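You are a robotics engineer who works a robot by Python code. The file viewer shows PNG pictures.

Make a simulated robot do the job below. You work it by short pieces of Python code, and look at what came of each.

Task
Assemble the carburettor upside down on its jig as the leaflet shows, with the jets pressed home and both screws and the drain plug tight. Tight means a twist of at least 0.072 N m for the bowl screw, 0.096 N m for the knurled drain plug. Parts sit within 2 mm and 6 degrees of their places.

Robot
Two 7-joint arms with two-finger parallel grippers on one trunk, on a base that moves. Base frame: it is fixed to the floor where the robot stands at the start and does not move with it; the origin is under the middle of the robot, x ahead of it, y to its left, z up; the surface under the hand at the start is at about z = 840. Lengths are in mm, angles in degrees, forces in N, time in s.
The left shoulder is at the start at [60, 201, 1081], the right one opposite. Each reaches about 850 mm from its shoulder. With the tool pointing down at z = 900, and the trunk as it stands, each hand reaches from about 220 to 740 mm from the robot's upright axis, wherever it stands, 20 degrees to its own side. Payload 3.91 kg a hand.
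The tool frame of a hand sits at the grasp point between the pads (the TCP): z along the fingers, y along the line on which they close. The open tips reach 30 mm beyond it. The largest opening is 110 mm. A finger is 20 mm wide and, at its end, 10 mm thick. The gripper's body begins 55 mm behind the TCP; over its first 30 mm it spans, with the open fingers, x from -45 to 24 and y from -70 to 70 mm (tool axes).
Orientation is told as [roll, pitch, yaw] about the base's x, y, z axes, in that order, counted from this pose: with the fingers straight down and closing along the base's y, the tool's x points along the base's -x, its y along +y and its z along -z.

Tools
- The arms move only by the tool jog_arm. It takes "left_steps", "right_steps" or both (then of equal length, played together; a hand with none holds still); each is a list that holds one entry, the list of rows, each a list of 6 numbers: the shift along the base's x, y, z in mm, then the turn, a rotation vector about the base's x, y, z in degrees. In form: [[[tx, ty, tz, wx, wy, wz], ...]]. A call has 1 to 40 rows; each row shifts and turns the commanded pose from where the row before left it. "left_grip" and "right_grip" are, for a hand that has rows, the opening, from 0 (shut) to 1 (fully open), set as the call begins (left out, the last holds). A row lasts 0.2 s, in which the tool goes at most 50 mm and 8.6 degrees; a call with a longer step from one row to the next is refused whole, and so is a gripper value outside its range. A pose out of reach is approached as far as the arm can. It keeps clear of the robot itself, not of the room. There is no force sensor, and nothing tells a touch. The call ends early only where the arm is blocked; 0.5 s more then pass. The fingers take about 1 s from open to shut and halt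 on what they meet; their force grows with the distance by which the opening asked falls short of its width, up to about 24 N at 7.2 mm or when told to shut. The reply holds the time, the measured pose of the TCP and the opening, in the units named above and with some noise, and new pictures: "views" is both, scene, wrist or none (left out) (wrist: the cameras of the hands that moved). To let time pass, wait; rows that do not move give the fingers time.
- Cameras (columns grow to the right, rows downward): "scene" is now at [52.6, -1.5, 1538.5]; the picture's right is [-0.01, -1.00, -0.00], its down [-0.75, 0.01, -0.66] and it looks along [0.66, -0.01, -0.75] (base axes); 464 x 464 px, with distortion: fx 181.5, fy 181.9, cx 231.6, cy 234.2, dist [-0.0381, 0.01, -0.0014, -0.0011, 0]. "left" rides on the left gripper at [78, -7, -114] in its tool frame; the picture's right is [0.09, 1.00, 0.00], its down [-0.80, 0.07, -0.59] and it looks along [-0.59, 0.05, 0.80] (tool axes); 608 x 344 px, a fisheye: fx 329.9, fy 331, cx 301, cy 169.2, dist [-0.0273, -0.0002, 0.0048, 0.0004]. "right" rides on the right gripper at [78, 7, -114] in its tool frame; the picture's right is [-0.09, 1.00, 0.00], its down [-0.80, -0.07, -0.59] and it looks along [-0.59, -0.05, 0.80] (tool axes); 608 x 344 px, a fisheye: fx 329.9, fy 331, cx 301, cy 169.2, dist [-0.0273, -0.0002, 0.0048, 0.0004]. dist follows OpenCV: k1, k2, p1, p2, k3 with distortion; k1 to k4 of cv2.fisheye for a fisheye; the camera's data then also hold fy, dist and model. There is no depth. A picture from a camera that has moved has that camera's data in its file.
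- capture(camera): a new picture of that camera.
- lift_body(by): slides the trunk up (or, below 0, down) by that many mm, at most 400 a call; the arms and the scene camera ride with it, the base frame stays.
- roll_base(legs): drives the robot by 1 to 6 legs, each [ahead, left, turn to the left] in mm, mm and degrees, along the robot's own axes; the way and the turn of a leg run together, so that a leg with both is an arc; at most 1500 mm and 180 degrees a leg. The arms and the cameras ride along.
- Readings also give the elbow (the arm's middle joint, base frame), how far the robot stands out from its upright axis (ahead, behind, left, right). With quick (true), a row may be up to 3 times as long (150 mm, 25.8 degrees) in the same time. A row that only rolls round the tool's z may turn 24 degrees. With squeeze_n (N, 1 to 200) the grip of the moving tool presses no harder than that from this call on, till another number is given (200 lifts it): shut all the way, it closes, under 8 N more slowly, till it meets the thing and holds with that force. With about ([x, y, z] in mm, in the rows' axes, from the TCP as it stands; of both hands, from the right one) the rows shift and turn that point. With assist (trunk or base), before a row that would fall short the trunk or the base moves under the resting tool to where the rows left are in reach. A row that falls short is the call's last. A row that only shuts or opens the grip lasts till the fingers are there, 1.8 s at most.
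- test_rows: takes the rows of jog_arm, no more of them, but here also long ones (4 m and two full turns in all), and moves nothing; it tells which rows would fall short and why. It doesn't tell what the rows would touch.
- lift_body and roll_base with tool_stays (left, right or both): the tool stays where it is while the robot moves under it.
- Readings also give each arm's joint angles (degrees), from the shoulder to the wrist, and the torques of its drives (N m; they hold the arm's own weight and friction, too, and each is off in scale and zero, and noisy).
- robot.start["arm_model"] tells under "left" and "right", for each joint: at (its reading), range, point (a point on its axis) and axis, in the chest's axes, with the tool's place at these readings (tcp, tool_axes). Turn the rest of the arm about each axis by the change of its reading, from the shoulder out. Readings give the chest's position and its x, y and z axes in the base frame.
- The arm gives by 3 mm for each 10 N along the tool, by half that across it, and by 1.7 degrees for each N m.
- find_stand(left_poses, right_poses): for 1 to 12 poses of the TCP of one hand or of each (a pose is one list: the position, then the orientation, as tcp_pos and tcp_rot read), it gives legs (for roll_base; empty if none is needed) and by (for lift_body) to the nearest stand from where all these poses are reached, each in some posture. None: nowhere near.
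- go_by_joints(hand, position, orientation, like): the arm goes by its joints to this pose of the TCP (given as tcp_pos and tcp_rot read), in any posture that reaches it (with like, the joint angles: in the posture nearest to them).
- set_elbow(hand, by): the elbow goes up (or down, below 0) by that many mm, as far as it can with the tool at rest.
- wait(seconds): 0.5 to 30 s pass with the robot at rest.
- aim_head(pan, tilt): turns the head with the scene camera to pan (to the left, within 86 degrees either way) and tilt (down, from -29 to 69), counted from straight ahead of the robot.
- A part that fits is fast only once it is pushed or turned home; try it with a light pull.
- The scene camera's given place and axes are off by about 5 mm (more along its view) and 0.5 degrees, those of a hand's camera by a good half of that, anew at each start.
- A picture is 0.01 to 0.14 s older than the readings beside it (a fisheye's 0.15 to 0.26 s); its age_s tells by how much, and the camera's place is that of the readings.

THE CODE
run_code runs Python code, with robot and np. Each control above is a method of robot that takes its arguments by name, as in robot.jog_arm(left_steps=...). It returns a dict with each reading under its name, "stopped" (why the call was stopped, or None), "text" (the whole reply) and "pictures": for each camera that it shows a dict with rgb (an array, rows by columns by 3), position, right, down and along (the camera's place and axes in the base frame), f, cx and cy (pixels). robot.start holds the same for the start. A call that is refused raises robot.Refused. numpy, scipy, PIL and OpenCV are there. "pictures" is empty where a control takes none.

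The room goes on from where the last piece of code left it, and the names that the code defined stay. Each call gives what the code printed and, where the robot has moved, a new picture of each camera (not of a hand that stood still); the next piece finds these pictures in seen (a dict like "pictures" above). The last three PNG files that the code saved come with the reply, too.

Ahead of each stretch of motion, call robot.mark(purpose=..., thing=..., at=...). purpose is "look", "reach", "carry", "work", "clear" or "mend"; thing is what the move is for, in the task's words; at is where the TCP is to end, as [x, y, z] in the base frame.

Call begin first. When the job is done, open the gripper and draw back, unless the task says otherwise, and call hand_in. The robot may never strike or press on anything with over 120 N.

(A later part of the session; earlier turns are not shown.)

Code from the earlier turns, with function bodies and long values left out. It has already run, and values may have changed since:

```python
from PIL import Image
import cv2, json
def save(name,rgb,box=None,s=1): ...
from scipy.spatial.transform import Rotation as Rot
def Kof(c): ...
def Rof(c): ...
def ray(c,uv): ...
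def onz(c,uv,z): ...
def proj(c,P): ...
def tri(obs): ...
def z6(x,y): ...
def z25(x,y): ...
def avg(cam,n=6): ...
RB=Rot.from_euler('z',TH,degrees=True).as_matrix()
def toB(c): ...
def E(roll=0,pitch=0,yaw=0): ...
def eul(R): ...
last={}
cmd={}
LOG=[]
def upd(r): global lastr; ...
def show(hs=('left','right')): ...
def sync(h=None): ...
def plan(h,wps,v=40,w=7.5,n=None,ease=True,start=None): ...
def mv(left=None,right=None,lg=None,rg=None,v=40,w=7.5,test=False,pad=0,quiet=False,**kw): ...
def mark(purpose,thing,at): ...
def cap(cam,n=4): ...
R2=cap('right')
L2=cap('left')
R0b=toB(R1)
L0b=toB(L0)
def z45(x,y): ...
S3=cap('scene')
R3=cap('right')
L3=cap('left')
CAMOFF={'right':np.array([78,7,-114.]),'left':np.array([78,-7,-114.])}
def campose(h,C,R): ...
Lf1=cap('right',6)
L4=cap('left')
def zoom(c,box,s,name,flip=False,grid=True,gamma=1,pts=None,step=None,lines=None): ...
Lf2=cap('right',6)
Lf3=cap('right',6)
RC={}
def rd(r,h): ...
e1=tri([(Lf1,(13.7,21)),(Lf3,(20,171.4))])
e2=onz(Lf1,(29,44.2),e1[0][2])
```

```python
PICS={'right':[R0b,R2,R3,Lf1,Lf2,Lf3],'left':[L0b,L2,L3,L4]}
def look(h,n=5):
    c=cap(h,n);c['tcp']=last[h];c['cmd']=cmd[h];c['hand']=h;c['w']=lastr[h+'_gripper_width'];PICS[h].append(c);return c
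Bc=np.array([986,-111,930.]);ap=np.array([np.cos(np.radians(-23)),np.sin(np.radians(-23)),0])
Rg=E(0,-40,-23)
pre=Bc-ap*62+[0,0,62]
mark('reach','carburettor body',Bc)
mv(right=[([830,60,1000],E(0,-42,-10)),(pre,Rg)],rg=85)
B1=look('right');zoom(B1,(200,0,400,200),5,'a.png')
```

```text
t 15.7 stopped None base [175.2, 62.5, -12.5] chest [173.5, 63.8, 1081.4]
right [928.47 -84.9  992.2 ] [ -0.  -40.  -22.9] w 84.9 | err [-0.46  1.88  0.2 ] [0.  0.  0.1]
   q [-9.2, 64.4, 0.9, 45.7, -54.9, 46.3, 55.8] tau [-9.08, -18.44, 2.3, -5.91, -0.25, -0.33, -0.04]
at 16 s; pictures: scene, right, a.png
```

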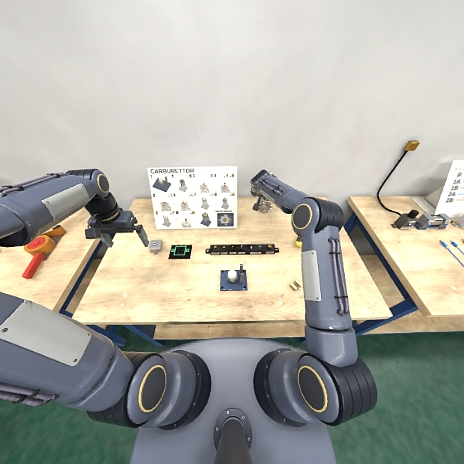

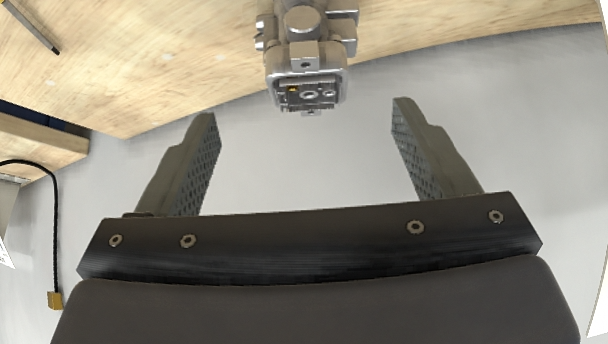

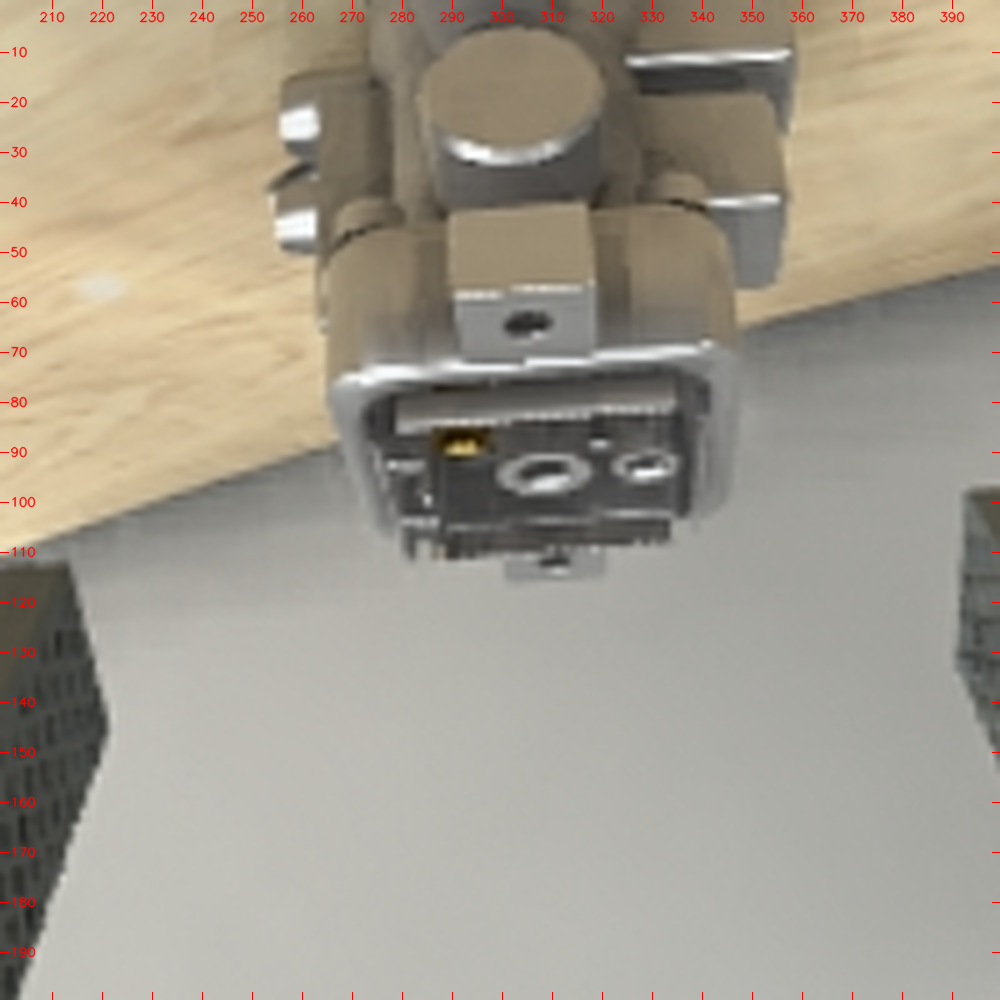

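```python
e1=tri([(Lf1,(13.7,21)),(Lf3,(20,171.4)),(B1,(305,64))]);print(e1)
e2=tri([(Lf1,(29,44.2)),(B1,(310.5,112))]);print(e2)
cb=tri([(Lf1,(21.4,34.6)),(B1,(308.2,94.3))]);print(cb)
print(tri([(Lf1,(29.4,33.5)),(B1,(328.5,92.7))]))
z=930.5
a=onz(B1,(305,64),z);b=onz(B1,(310.5,112),z);print(a,b,np.linalg.norm(a-b),np.degrees(np.arctan2(*(b-a)[[1,0]])),(a+b)/2)
print(onz(B1,[(265.5,80),(347.5,74),(291,58.5),(318,57)],z))
print(B1['position']-cmd['right'][0]-cmd['right'][1]@CAMOFF['right'])
```

```text
(array([949.88, -91.59, 932.25]), [[1.0, -1.3], [-0.3, 1.0], [-1.5, 1.0]])
(array([1010.34, -116.37,  934.01]), [[0.2, -0.8], [-0.1, 1.6]])
(array([ 978.5 , -102.9 ,  936.51]), [[0.1, -0.8], [-0.0, 1.6]])
(array([983.07, -90.89, 936.51]), [[0.1, -0.7], [-0.0, 1.3]])
[951.94 -91.56 930.5 ] [1015.21 -118.33  930.5 ] 68.6977208607369 -22.935065501812456 [ 983.57 -104.95  930.5 ]
[[ 955.33 -119.86  930.5 ]
 [ 975.19  -74.55  930.5 ]
 [ 942.7   -95.45  930.5 ]
 [ 949.05  -82.24  930.5 ]]
[-2.26  2.    0.01]
at 16 s; pictures: none, as the robot has not moved
```

```python
Bc=np.array([982.5,-105.8,931.])
G=Bc-10*ap+[0,0,4]
mark('reach','carburettor body',G)
mv(right=[(G,Rg)],rg=70,v=25)
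B2=look('right');zoom(B2,(200,0,420,200),5,'a.png')
```

```text
t 17.1 stopped None base [175.2, 62.5, -12.5] chest [173.6, 63.8, 1081.4]
right [972.56 -99.5  936.  ] [ -0.1 -39.8 -23. ] w 70.0 | err [-0.73  2.39  1.  ] [ 0.01  0.21 -0.06]
   q [-5.3, 80.6, 4.0, 21.3, -51.4, 49.3, 44.8] tau [-9.1, -20.98, 1.31, -5.18, -0.35, -0.6, 0.08]
at 17 s; pictures: scene, right, a.png
```

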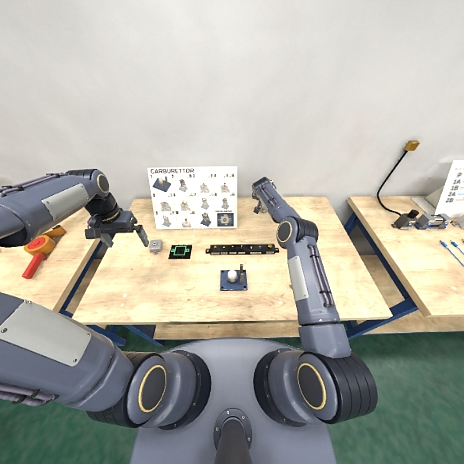

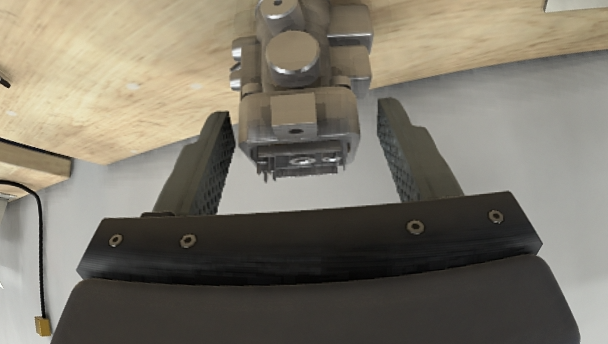

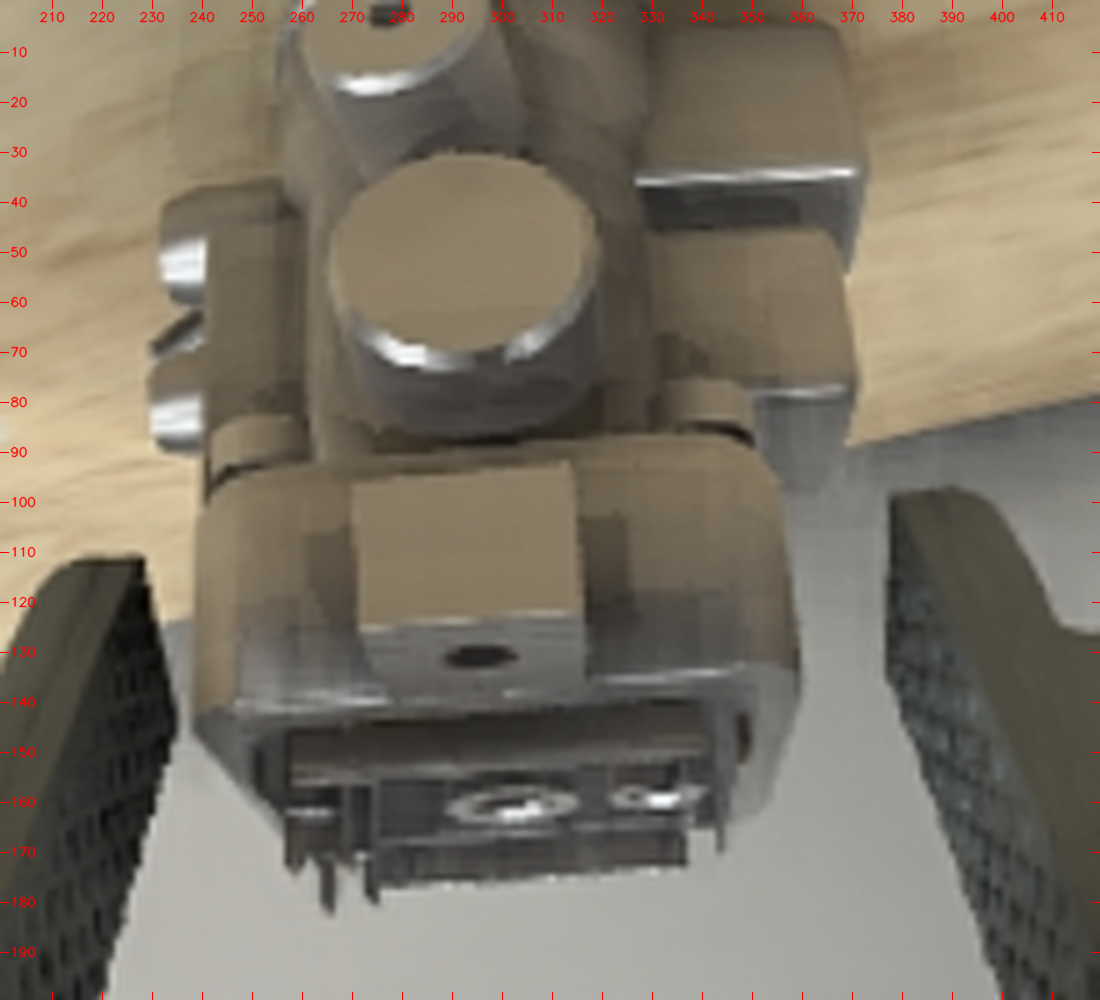

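```python
def nomRC(h):
    s=1 if h=='right' else -1
    return RC0[h]
RC0={}
for h in PICS:
    Ls={'right':[(R0b,robot.start),(R2,LOG[0]),(R3,LOG[1]),(Lf1,LOG[2]),(Lf2,LOG[3]),(Lf3,LOG[4])],'left':[(L0b,robot.start),(L2,LOG[0]),(L3,LOG[1]),(L4,LOG[2])]}[h]
    RC0[h]=Rot.from_matrix([rd(r,h)[1].T@Rof(c) for c,r in Ls]).mean().as_matrix()
    print(RC0[h].T.round(4).tolist())
def toolcam(h,c=None):
    c=dict(c or PICS[h][0]);c['position']=CAMOFF[h].copy();c['right'],c['down'],c['along']=RC0[h].T;return c
def onplane(c,uv,n,d):
    r_=ray(c,uv);o=np.array(c['position']);n=np.array(n,float)
    t=(d-o@n)/(r_@n); return o+r_*(t if r_.ndim==1 else t[:,None])
tc=toolcam('right')
print(onplane(tc,[(228.3,111.3),(235,144),(377.8,98.3),(377,135)],(0,0,1),30))
print(tri([(B2,(295.6,130.8)),(B1,(305,64))]),tri([(B2,(302,160.5)),(B1,(308.2,94.3))]))
Rt=Rof(B2)@RC0['right'].T;Pt=B2['position']-Rt@CAMOFF['right'];print(Pt,eul(Rt))
for P in (tri([(B2,(295.6,130.8)),(B1,(305,64))])[0],tri([(B2,(302,160.5)),(B1,(308.2,94.3))])[0]): print(Rt.T@(P-Pt))
```

```text
[[-0.0885, 0.9961, 0.0004], [-0.8015, -0.071, -0.5938], [-0.5915, -0.0529, 0.8046]]
[[0.0886, 0.9961, -0.0017], [-0.8008, 0.0702, -0.5948], [-0.5924, 0.0541, 0.8039]]
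[[ 10.53 -35.05  30.  ]
 [ -8.59 -35.34  30.  ]
 [ 11.17  38.28  30.  ]
 [ -9.57  38.45  30.  ]]
(array([951.35, -90.65, 931.21]), [[-1.7, -0.2], [1.1, 0.1]]) (array([ 983.98, -104.6 ,  932.67]), [[-1.3, -0.1], [0.9, 0.1]])
[972.52 -98.8  935.14] [ -0.09 -39.92 -22.88]
[ 19.91  -0.74 -11.53]
[-8.24 -0.87 10.12]
at 17 s; pictures: none, as the robot has not moved
```

```python
G2=G-2.4*Rg[:,1]
mark('reach','carburettor body',G2)
mv(right=[(G2,Rg)],rg=0,pad=4)
B3=look('right');zoom(B3,(200,0,420,200),5,'a.png')
```

```text
t 18.9 stopped None base [175.2, 62.5, -12.5] chest [173.7, 63.9, 1081.4]
right [ 972.93 -102.79  935.2 ] [  0.  -40.2 -22.9] w 51.9 | err [0.57 1.31 0.2 ] [-0.08 -0.18  0.1 ]
   q [-5.1, 79.3, 3.4, 24.0, -51.9, 47.9, 46.0] tau [-8.49, -20.62, 1.28, -5.99, -0.34, -0.35, 0.04]
at 19 s; pictures: scene, right, a.png
```

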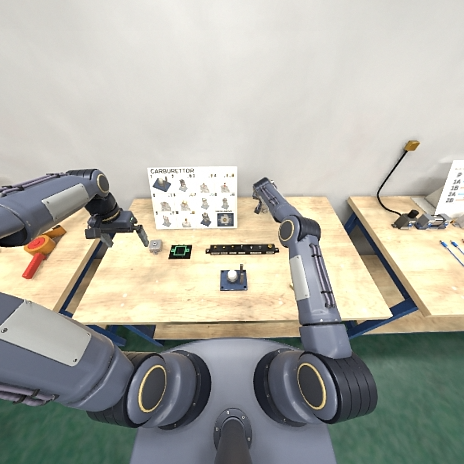

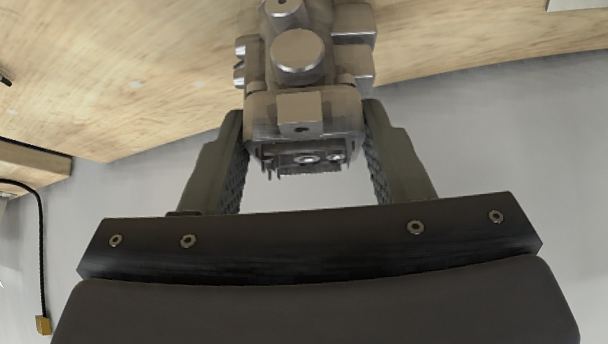

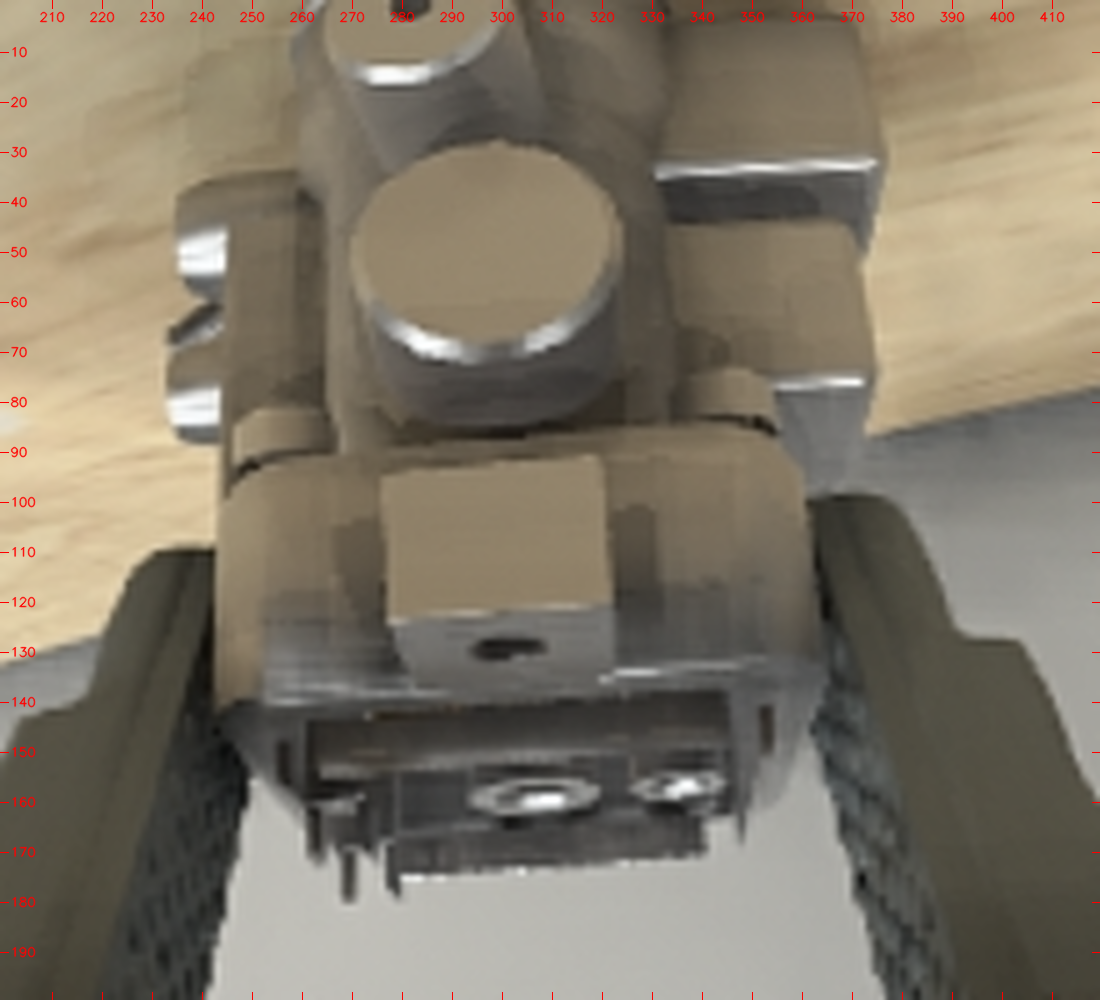

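```python
Rj=E(0,-40,-90)
path=[(G2+[-15,5,60],Rg),([800,10,1030],E(0,-40,-55)),([645,135,1018],Rj)]
mv(right=path,test=True)
mark('carry','carburettor body',[560,98,970])
mv(right=path,v=35,w=6)
J1=look('right');zoom(J1,(0,0,608,220),2.5,'a.png')
```

```text
every row is in reach
t 22.4 stopped None base [175.2, 62.5, -12.5] chest [174.4, 64.7, 1081.0]
right [ 641.32  136.7  1018.6 ] [ -0.1 -40.3 -90. ] w 0.0 | err [-3.68  1.7   0.6 ] [-0.3   0.08 -0.06]
   q [-45.5, 67.9, -6.4, 55.3, -36.5, 100.9, 137.9] tau [-6.35, -17.47, 1.1, -4.75, -0.29, 0.58, 0.05]
at 22 s; pictures: scene, right, a.png
```

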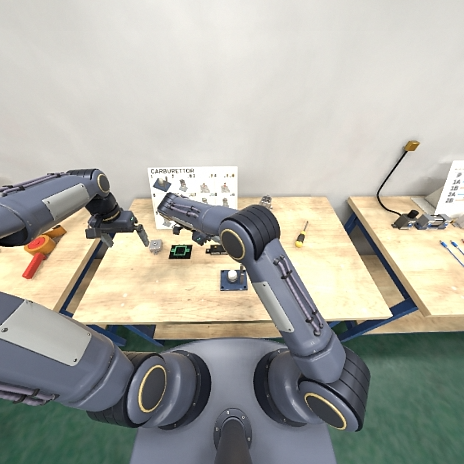

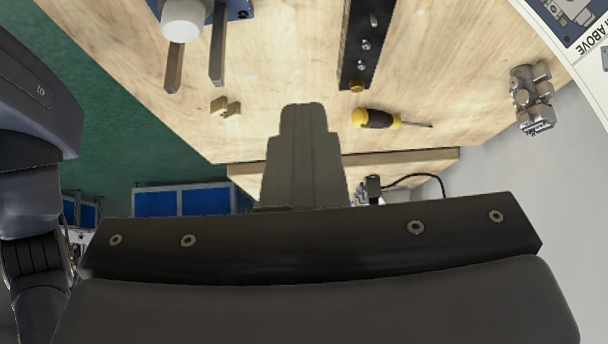

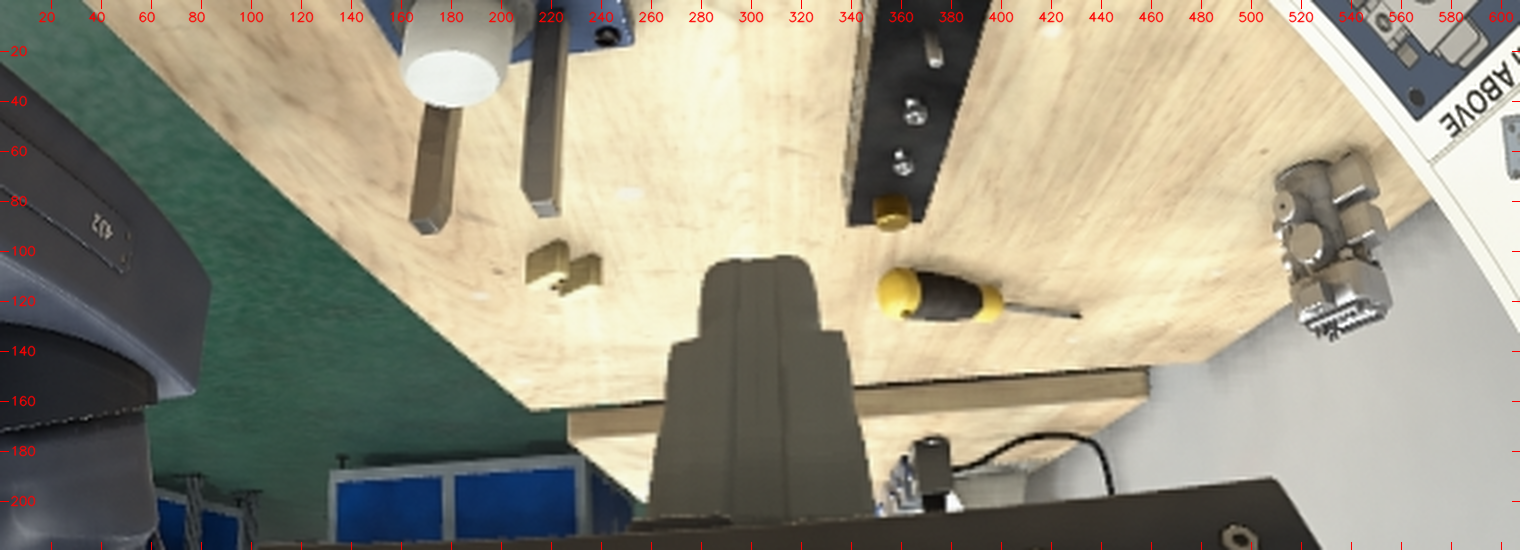

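```python
ear1=np.array([951.35,-90.65,931.2]);ear2=ear1+68*ap;cbs=np.array([983.98,-104.6,933.5])
zoom(J1,(495,50,575,145),10,'a.png',pts=proj(J1,[ear1,ear2,cbs,[945.6,-90,868.8],cbs*[1,1,0]+[0,0,840]]))
print(onplane(tc,[(242,109.5),(362,99),(301,103),(191,116),(418,97)],(0,0,1),30))
print(lastr['text'])
for l in LOG[-5:]: print(l['t'],l['right_gripper_width'],l['right_joint torques'])
```

```text
[[ 10.7  -28.01  30.  ]
 [ 11.22  30.46  30.  ]
 [ 11.25   1.    30.  ]
 [ 10.4  -55.15  30.  ]
 [ 11.07  59.04  30.  ]]
t: 22.4
left_tcp_pos: [661.9, 303.9, 1090.8]
left_tcp_rot: [0.1, -0.3, -11.3]
left_gripper_width: 110.2
left_joint angles: [-4.2, 11.7, -14.8, 93.8, -17.9, 71.6, -4.1]
left_joint torques: [-2.43, -6.16, 2.57, -6.12, 0.01, 0.06, -0.01]
left_elbow: [364.8, 339.6, 1396.2]
right_tcp_pos: [655.7, 6.1, 1018.6]
right_tcp_rot: [-0.1, -40.3, -101.5]
right_gripper_width: 0.0
right_joint angles: [-45.5, 67.9, -6.4, 55.3, -36.5, 100.9, 137.9]
right_joint torques: [-6.35, -17.47, 1.1, -4.75, -0.29, 0.58, 0.05]
right_elbow: [437.9, -31.6, 1276.6]
right joints allow a turn about the tool's z of: [40.0, -320.0]
trunk travel left (down, up): [-525.0, 65.0]
robot x, y, heading: [175.2, 62.5, -12.5]
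stands out: [542.0, 287.0, 409.0, 298.0]
chest position: [174.4, 64.7, 1081.0]
chest axes: [[0.9771, -0.2128, -0.002], [0.2128, 0.9771, -0.0013], [0.0022, 0.0009, 1.0]]
head pan, tilt: [-0.7, 48.7]
12.7 110.0 [-7.1, -18.12, 2.22, -5.3, -0.32, -0.25, 0.03]
15.7 84.9 [-9.08, -18.44, 2.3, -5.91, -0.25, -0.33, -0.04]
17.1 70.0 [-9.1, -20.98, 1.31, -5.18, -0.35, -0.6, 0.08]
18.9 51.9 [-8.49, -20.62, 1.28, -5.99, -0.34, -0.35, 0.04]
22.4 0.0 [-6.35, -17.47, 1.1, -4.75, -0.29, 0.58, 0.05]
at 22 s; pictures: a.png
```

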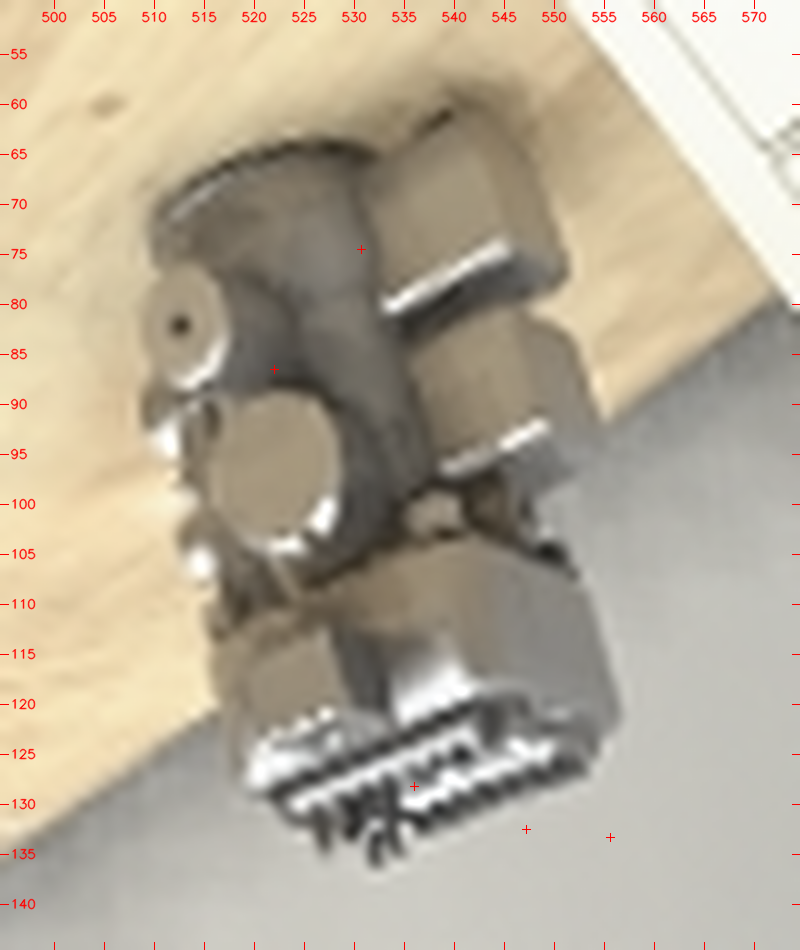

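```python
print(proj(J1,[[560.59,87.6,903.62],[537.18,51.64,929.06],[582.84,51.24,930.17],[596.4,37.3,853]]))
S5=cap('scene',6)
a=zoom(S3,(245,185,285,225),14,None);b=zoom(S5,(245,185,285,225),14,None)
Image.fromarray(np.hstack([a,b])).save('a.png')
zoom(J1,(150,0,260,125),8,'b.png')
zoom(B3,(225,80,385,200),8,'c.png',gamma=.7)
```

```text
[[187.67  37.21]
 [174.42  92.59]
 [227.64  86.52]
 [250.13  18.83]]
at 22 s; pictures: a.png, b.png, c.png
```

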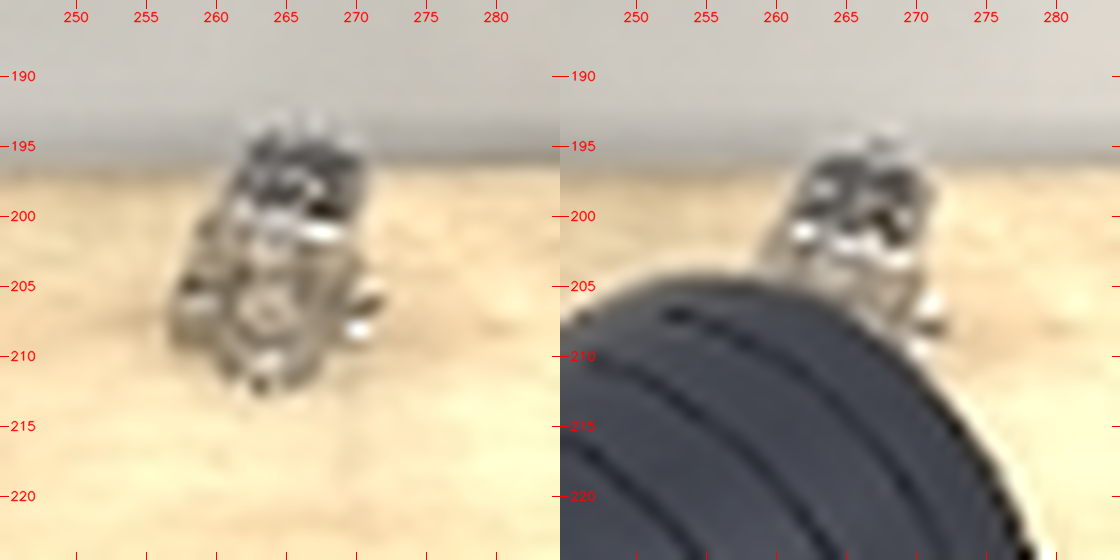

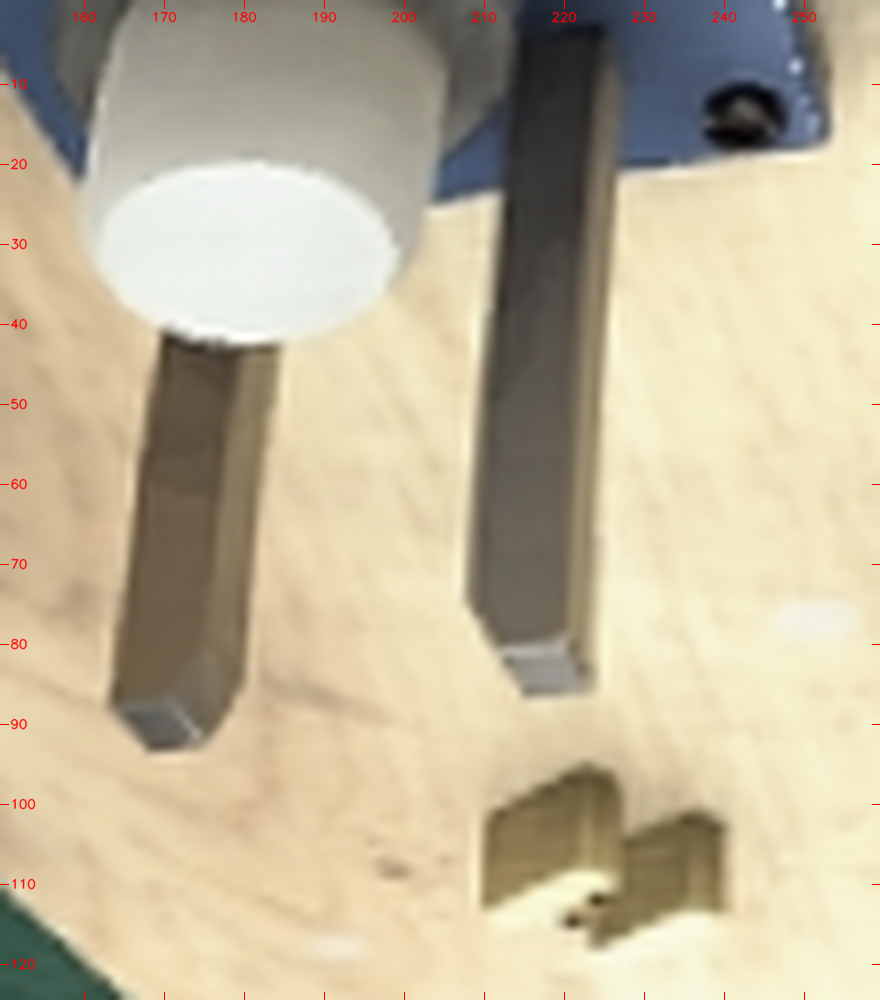

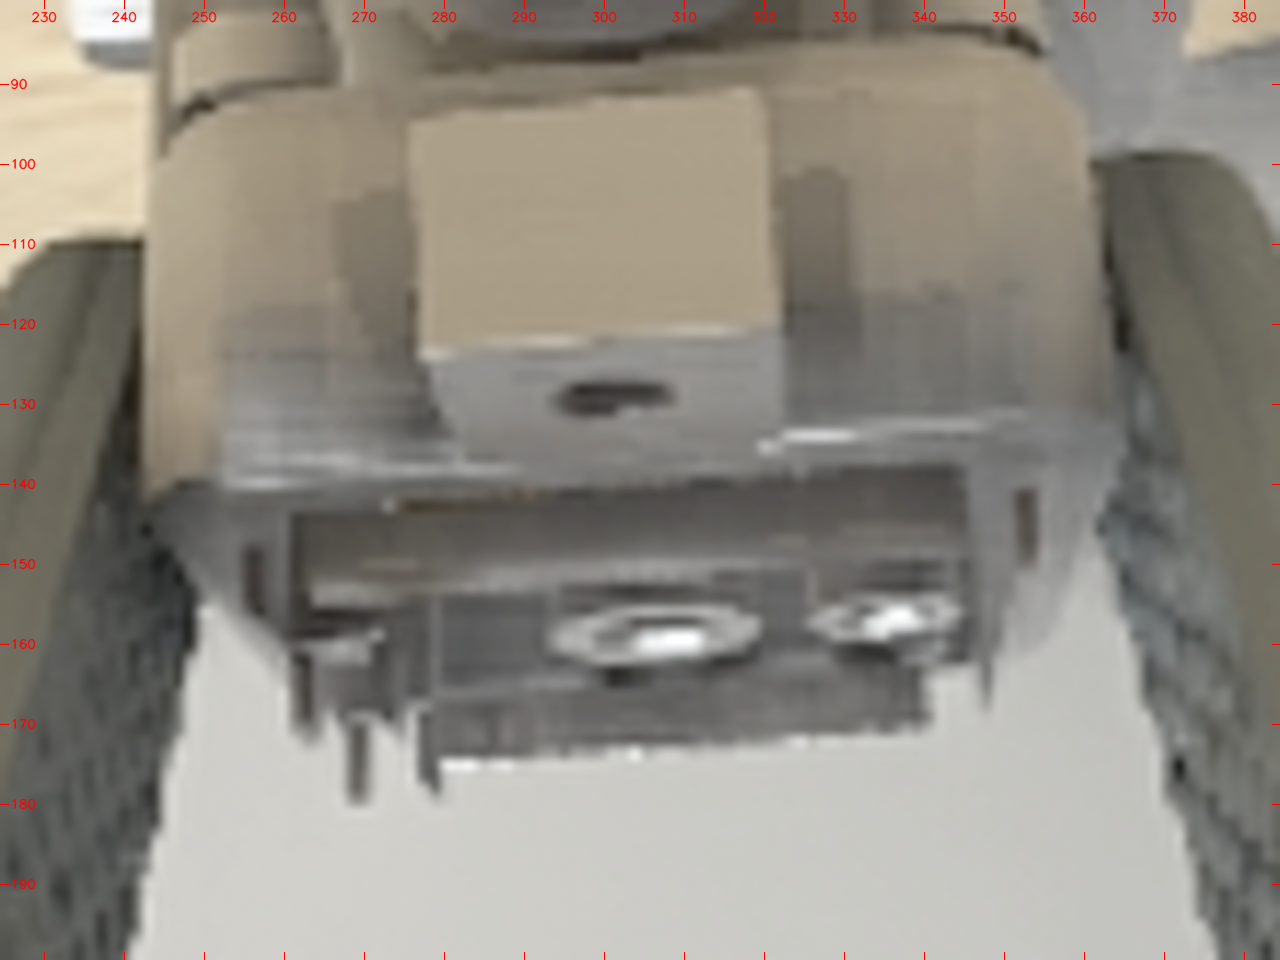

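```python
from scipy.optimize import least_squares
from scipy import ndimage as ndi
def woodmask(c):
    im=cv2.GaussianBlur(c['rgb'],(0,0),0.8).astype(int)
    m=(im[...,0]>150)&(im[...,0]-im[...,2]>16)&(im[...,0]-im[...,2]<100)&(im[...,0]>=im[...,1])
    m=ndi.binary_closing(m,iterations=3,border_value=1)&(im.sum(2)>400)
    m[200:]=False
    return ndi.binary_erosion(m,iterations=3,border_value=1)
U0,V0,NU,NV=400,-480,700,1140
def ortho(c,z=840):
    uu,vv=np.meshgrid(np.arange(NU)+U0,np.arange(NV)+V0,indexing='ij')
    P=np.c_[uu.ravel(),vv.ravel(),np.full(uu.size,z)].astype(float)
    uv=proj(c,P).astype(np.float32).reshape(NU,NV,2)
    g=np.log(c['rgb'][...,1:].astype(np.float32).mean(2)+5)
    im=cv2.remap(g,uv[...,0],uv[...,1],cv2.INTER_CUBIC,borderMode=cv2.BORDER_REPLICATE)
    m=cv2.remap(woodmask(c).astype(np.uint8),uv[...,0],uv[...,1],cv2.INTER_NEAREST)>0
    d=P-c['position'];dist=np.linalg.norm(d,axis=1);res=(dist/330*dist/np.abs(d[:,2])).reshape(NU,NV)
    m&=res<3.6
    m&=~((uu>850)&(vv>40)&(vv<480))
    mf=m.astype(np.float32)
    bl=lambda s:cv2.GaussianBlur(im*mf,(0,0),s)/(cv2.GaussianBlur(mf,(0,0),s)+1e-6)
    return ((bl(1.3)-bl(6))*mf).astype(np.float32),m
def subpix(r_,i,j):
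    p_=r_[i-1:i+2,j-1:j+2].astype(float)
    g=np.array([p_[2,1]-p_[0,1],p_[1,2]-p_[1,0]])/2
    H=np.array([[p_[2,1]-2*p_[1,1]+p_[0,1],(p_[2,2]+p_[0,0]-p_[0,2]-p_[2,0])/4],[0,p_[1,2]-2*p_[1,1]+p_[1,0]]]);H[1,0]=H[0,1]
    ev=np.linalg.eigvalsh(-H)
    if ev[0]<=1e-4: return None,0
    return -np.linalg.solve(H,g),ev[0]
def match(ca,oa,cb,ob,z=840,S=12,h=16,step=20,thr=.72):
    A,ma=oa;B,mb=ob;out=[]
    fa=cv2.blur(ma.astype(np.float32),(2*h+1,)*2);fb=cv2.blur(mb.astype(np.float32),(2*h+1,)*2)
    for i in range(h+S,NU-h-S,step):
        for j in range(h+S,NV-h-S,step):
            if fa[i,j]<.97 or fb[i,j]<.9: continue
            r_=cv2.matchTemplate(B[i-h-S:i+h+S+1,j-h-S:j+h+S+1],A[i-h:i+h+1,j-h:j+h+1],cv2.TM_CCOEFF_NORMED)
            k,l=np.unravel_index(r_.argmax(),r_.shape)
            if r_[k,l]<thr or k in(0,2*S) or l in(0,2*S): continue
            d,ev=subpix(r_,k,l)
            if d is None or ev<0.012 or np.abs(d).max()>1: continue
            pa=np.array([U0+i,V0+j,z],float);pb=pa+[k-S+d[0],l-S+d[1],0]
            out.append(np.r_[proj(ca,pa),proj(cb,pb),(pb-pa)[:2]])
    return np.array(out).reshape(-1,6)
names=['R0b','R2','R3','Lf2','Lf3','B1','B2','B3','J1','L0b','L2','L3','L4']
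CS=[globals()[n] for n in names];HD=['right']*9+['left']*4
OS=[ortho(c) for c in CS]
MT={}
for a in range(len(CS)):
    for b in range(a+1,len(CS)):
        m=match(CS[a],OS[a],CS[b],OS[b])
        if len(m)>=3: MT[a,b]=m;print(names[a],names[b],len(m),np.median(m[:,4:],0),m[:,4:].std(0))
Image.fromarray(np.clip(np.vstack([np.hstack([OS[2][0],OS[8][0]]),np.hstack([OS[5][0],OS[11][0]])])*2500+128,0,255).astype(np.uint8)).resize((1482,910)).save('a.png')
```

```text
R0b R2 314 [2.17 0.79] [0.48 0.21]
R0b R3 212 [ 4.08 -0.14] [0.25 0.53]
R0b J1 61 [-2.96  9.92] [1.41 0.83]
R0b L0b 252 [-0.64  2.4 ] [0.65 1.6 ]
R0b L2 132 [3.54 0.89] [1.28 1.46]
R0b L3 100 [5.25 1.2 ] [0.73 1.41]
R0b L4 16 [3.89 1.65] [0.28 0.45]
R2 R3 276 [ 1.78 -0.95] [0.62 0.58]
R2 J1 46 [-6.16  9.88] [1.15 0.88]
R2 L0b 271 [-3.48  0.97] [0.89 1.76]
R2 L2 192 [ 0.98 -0.35] [1.66 1.57]
R2 L3 158 [2.91 0.1 ] [1.42 1.93]
R2 L4 56 [0.83 0.75] [0.39 0.41]
R3 J1 45 [-8.19 10.38] [1.39 0.85]
R3 L0b 177 [-5.32  2.64] [0.39 1.34]
R3 L2 194 [-1.69  1.2 ] [1.15 1.06]
R3 L3 207 [0.73 1.02] [1.06 1.45]
R3 L4 77 [-0.11  2.61] [0.26 0.5 ]
Lf3 J1 7 [-9.75  8.78] [0.92 0.49]
B1 B2 79 [ 2.2 -0.2] [0.27 0.39]
B1 B3 80 [0.63 3.01] [0.62 0.78]
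B2 B3 84 [-1.33  2.98] [0.79 1.18]
J1 L0b 53 [ 2.75 -7.45] [1.3  0.51]
J1 L2 16 [  8.91 -10.07] [1.14 1.24]
J1 L3 43 [ 9.68 -9.75] [1.27 0.69]
J1 L4 13 [ 9.08 -6.38] [1.42 0.85]
L0b L2 198 [ 3.6  -2.18] [1.35 0.93]
L0b L3 139 [ 6.24 -2.67] [0.63 0.67]
L0b L4 52 [5.46 0.6 ] [0.14 0.44]
L2 L3 262 [ 2.23 -1.07] [0.39 0.68]
L2 L4 132 [2.7  3.05] [0.45 1.05]
L3 L4 193 [0.31 4.13] [0.69 1.36]
at 22 s; pictures: a.png
```

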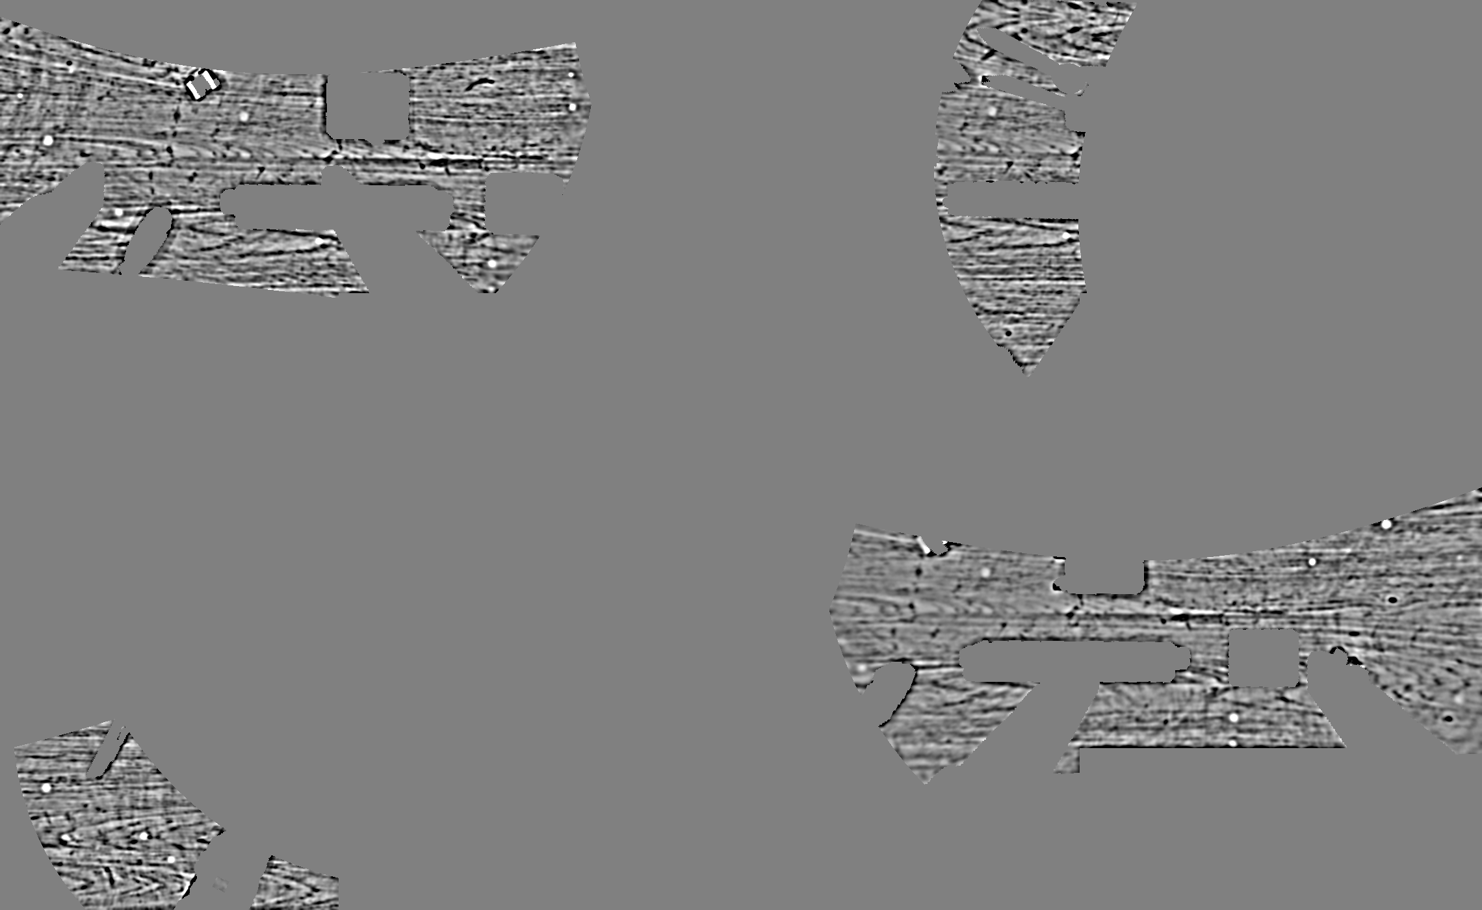

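```python
def fray(uv,K):
    f,fy,cx,cy,k=K
    x=(uv[:,0]-cx)/f;y=(uv[:,1]-cy)/fy;td=np.hypot(x,y)+1e-12;th=td.copy()
    for _ in range(4):
        t2=th*th
        th-=(th*(1+t2*(k[0]+t2*(k[1]+t2*(k[2]+t2*k[3]))))-td)/(1+t2*(3*k[0]+t2*(5*k[1]+t2*(7*k[2]+9*t2*k[3]))))
    s=np.sin(th)/td
    return np.c_[x*s,y*s,np.cos(th)]
def fproj(Q,K):
    f,fy,cx,cy,k=K
    r_=np.hypot(Q[:,0],Q[:,1])+1e-12;th=np.arctan2(r_,Q[:,2]);t2=th*th
    s=th*(1+t2*(k[0]+t2*(k[1]+t2*(k[2]+t2*k[3]))))/r_
    return np.c_[f*Q[:,0]*s+cx,fy*Q[:,1]*s+cy]
rv=lambda d:Rot.from_rotvec(np.radians(d)).as_matrix()
K0=(329.9,331.,301.,169.2,np.array([-0.0273,-0.0002,0.0048,0.0004]))
def Kmod(q): return (K0[0]*(1+q[0]/100),K0[1]*(1+(q[0]+q[4])/100),K0[2]+q[1],K0[3]+q[2],K0[4]+[q[3]/100,0,0,0])
def mk(c,P,R,K):
    c=dict(c);c['position']=P;c['right'],c['down'],c['along']=R.T;c['f'],c['fy'],c['cx'],c['cy'],c['dist']=K;return c
def BA(CS,HD,MT,PT,stand,intr=1.0,x0=None,sp=.7,sr=.1,nmax=40):
    n=len(CS);P0=[c['position'] for c in CS];R0_=[Rof(c) for c in CS]
    M={k:(m if len(m)<=nmax else m[np.random.RandomState(0).choice(len(m),nmax,replace=False)]) for k,m in MT.items()}
    def poses(x):
        mt={'right':x[0:6],'left':x[6:12]};Ks={'right':Kmod(x[12:17]),'left':Kmod(x[17:22])};out=[]
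        for i in range(n):
            m=mt[HD[i]];d=x[29+6*i:35+6*i]
            P=P0[i]+R0_[i]@m[:3]+d[:3];R=rv(d[3:])@R0_[i]@rv(m[3:])
            if stand[i]<2:
                s=x[23+3*stand[i]:26+3*stand[i]];Z=rv([0,0,s[2]]);P=Z@P+[s[0],s[1],0];R=Z@R
            out.append((P,R,Ks[HD[i]]))
        return out
    def res(x,parts=False):
        ps=poses(x);z=840+x[22];o=[]
        for (a,b),m in M.items():
            Pa,Ra,Ka=ps[a];Pb,Rb,Kb=ps[b]
            d=fray(m[:,:2],Ka)@Ra.T;Xa=Pa+d*((z-Pa[2])/d[:,2])[:,None]
            d=fray(m[:,2:4],Kb)@Rb.T;Xb=Pb+d*((z-Pb[2])/d[:,2])[:,None]
            e=(Xa-Xb)[:,:2].ravel()/.3;o.append(e/(1+(e/2)**2)**.25)
        o2=[]
        for obs in PT:
            A=np.zeros((3,3));bb=np.zeros(3)
            for i,uv in obs:
                d=ps[i][1]@fray(np.array([uv],float),ps[i][2])[0];Mx=np.eye(3)-np.outer(d,d);A+=Mx;bb+=Mx@ps[i][0]
            X=np.linalg.solve(A,bb)
            for i,uv in obs:
                e=(fproj(((X-ps[i][0])@ps[i][1])[None],ps[i][2])[0]-uv)/.35;o2.append(e/(1+(e/2)**2)**.25)
        pr=[x[:12]/np.tile([3,3,3,.3,.3,.3],2),x[12:22]/(intr*np.tile([1,2,2,.5,.1],2)),[x[22]/10],x[23:29]/np.tile([3,3,.2],2),x[29:]/np.tile([sp]*3+[sr]*3,n)]
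        if parts: return np.concatenate(o),np.concatenate(o2)
        return np.concatenate(o+o2+pr)
    x=np.zeros(29+6*n)
    if x0 is not None: x[:len(x0)]=x0
    s=least_squares(res,x,method='lm',max_nfev=15*len(x));x=s.x
    sd=np.sqrt(np.diag(np.linalg.inv(s.jac.T@s.jac)))
    a,b=res(x,True);print('cost',s.cost,'rms',a.std()*.3,b.std()*.35)
    print('mount R',x[:6],sd[:6]);print('mount L',x[6:12],sd[6:12]);print('intr',x[12:22],sd[12:22]);print('z',840+x[22],sd[22],'stands',x[23:29])
    return x,[mk(c,*q) for c,q in zip(CS,poses(x))]
ix={n:i for i,n in enumerate(names)}
PTn=[dict(R2=(478.6,91.5),L2=(188.5,59.3),R3=(483.3,46.8),J1=(180.5,31.2)),
dict(R2=(434.6,53.6),L2=(164.2,23),R3=(435.5,9.3)),dict(R2=(488.6,55.2),L2=(229.3,21.7),R3=(491.8,13.9)),dict(R3=(433.2,59),J1=(242.5,14.2)),
dict(B1=(305,64),B2=(295.6,130.8),Lf3=(20,171.4)),dict(Lf2=(0,40.7),Lf3=(23.6,115.4),B2=(277.5,2.5))]
PT=[[(ix[k],v) for k,v in d.items()] for d in PTn]
stand=[0,1,2,2,2,2,2,2,2,0,1,2,2]
import time;t0=time.time()
x1,CA=BA(CS,HD,MT,PT,stand,intr=0.001);print(time.time()-t0)
x2,CB=BA(CS,HD,MT,PT,stand,intr=1,x0=x1)
for n_,a,b in zip(names,x1[29:].reshape(-1,6),x2[29:].reshape(-1,6)): print(n_,a,b)
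```

```text
cost 584.8379143652071 rms 0.19435496793903723 0.17337420887172014
mount R [ 1.28 -1.33  3.57 -0.1   0.3   0.14] [0.73 1.41 0.64 0.05 0.07 0.06]
mount L [ 1.69 -0.01  0.85 -0.24 -0.05  0.28] [0.89 1.24 0.86 0.05 0.07 0.08]
intr [ 0.  0.  0. -0. -0. -0.  0.  0.  0.  0.] [0. 0. 0. 0. 0. 0. 0. 0. 0. 0.]
z 836.2932340982936 1.7069798544746673 stands [ 5.09 -0.02 -0.03  1.6   0.03 -0.06]
45.072869539260864
cost 544.9522028644699 rms 0.1901699262384418 0.21488506034010507
mount R [ 1.66 -0.15  0.68  0.05  0.83  0.21] [0.74 1.5  0.79 0.07 0.11 0.06]
mount L [ 2.1   2.07 -0.31 -0.12  0.44  0.44] [0.91 1.37 1.28 0.1  0.11 0.09]
intr [ 0.76  2.18 -0.4  -0.2   0.01  0.08  2.64 -0.29  0.06 -0.01] [0.14 0.47 0.29 0.06 0.07 0.19 0.49 0.33 0.09 0.08]
z 838.7670598326889 1.7797670850326928 stands [ 5.44 -1.3   0.07  2.   -0.82  0.01]
R0b [ 0.31  0.31 -0.76 -0.25  0.04 -0.11] [ 0.25  0.15 -0.97 -0.11 -0.01 -0.07]
R2 [ 0.21 -0.15 -0.84 -0.25 -0.02 -0.01] [ 0.16 -0.23 -0.77 -0.12  0.01  0.02]
R3 [-1.55  0.16 -0.4  -0.19 -0.17 -0.18] [-1.25 -0.03 -0.51 -0.06 -0.13 -0.13]
Lf2 [-0.18 -0.61  0.78 -0.14 -0.05 -0.07] [-0.51 -0.79  0.68 -0.14 -0.02 -0.13]
Lf3 [ 0.36 -0.24 -0.17  0.04  0.08  0.02] [ 0.03 -0.22 -0.02  0.    0.05 -0.06]
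B1 [ 0.13 -0.07 -0.06  0.01 -0.03  0.12] [ 0.31 -0.18 -0.28  0.04 -0.02  0.15]
B2 [ 0.16  0.13 -0.66 -0.03  0.12 -0.06] [ 0.34  0.42 -0.68 -0.06  0.12 -0.06]
B3 [-0.37 -0.16  0.46 -0.05 -0.05 -0.06] [-0.17  0.12  0.47 -0.07 -0.06 -0.06]
J1 [ 0.81  0.52  1.68  0.06 -0.53  0.74] [ 0.7   0.6   1.99  0.07 -0.4   0.56]
L0b [-0.04 -0.31 -0.23 -0.14  0.06  0.08] [ 0.04 -0.22 -0.39 -0.1   0.01  0.09]
L2 [-0.12  0.15  0.3   0.1   0.02 -0.03] [-0.05  0.18  0.33  0.13  0.06 -0.03]
L3 [-1.93  0.83  0.71  0.05 -0.21 -0.09] [-1.81  0.58  0.62  0.08 -0.16 -0.06]
L4 [ 2.19 -0.55 -0.81 -0.01  0.08  0.02] [ 1.95 -0.39 -0.46 -0.05  0.06 -0.01]
at 22 s; pictures: none, as the robot has not moved
```

```python
r=robot.wait(seconds=0.6);upd(r);show(('right',))
J2=look('right');L5=look('left')
print(J1['position'],J2['position'],J2['age_s'])
o=ortho(J2);m=match(J1,OS[8],J2,o);print(np.median(m[:,2:4]-m[:,:2],0),np.median(m[:,4:],0))
m=match(L4,OS[12],L5,ortho(L5));print(np.median(m[:,2:4]-m[:,:2],0),np.median(m[:,4:],0))
zoom(J2,(150,0,260,125),8,'b.png');zoom(J2,(495,50,575,145),10,'a.png',pts=proj(J2,[ear1,ear2,cbs,[945.6,-90,868.8],cbs*[1,1,0]+[0,0,840]]))
```

```text
t 23.0 stopped None base [175.2, 62.5, -12.5] chest [174.3, 64.7, 1081.0]
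right [ 641.34  137.12 1018.8 ] [ -0.2 -40.3 -90. ] w 0.0 | err [-3.66  2.12  0.8 ] [-0.3   0.15 -0.13]
   q [-45.5, 67.9, -6.4, 55.2, -36.5, 101.0, 137.8] tau [-6.22, -17.18, 0.99, -4.85, -0.41, 0.48, 0.02]
[ 648.64  270.24 1051.1 ] [ 648.58  270.54 1051.4 ] 0.247
[6.94 0.76] [ 9.16 -2.55]
[0.28 0.17] [0.16 0.14]
at 23 s; pictures: scene, b.png, a.png
```

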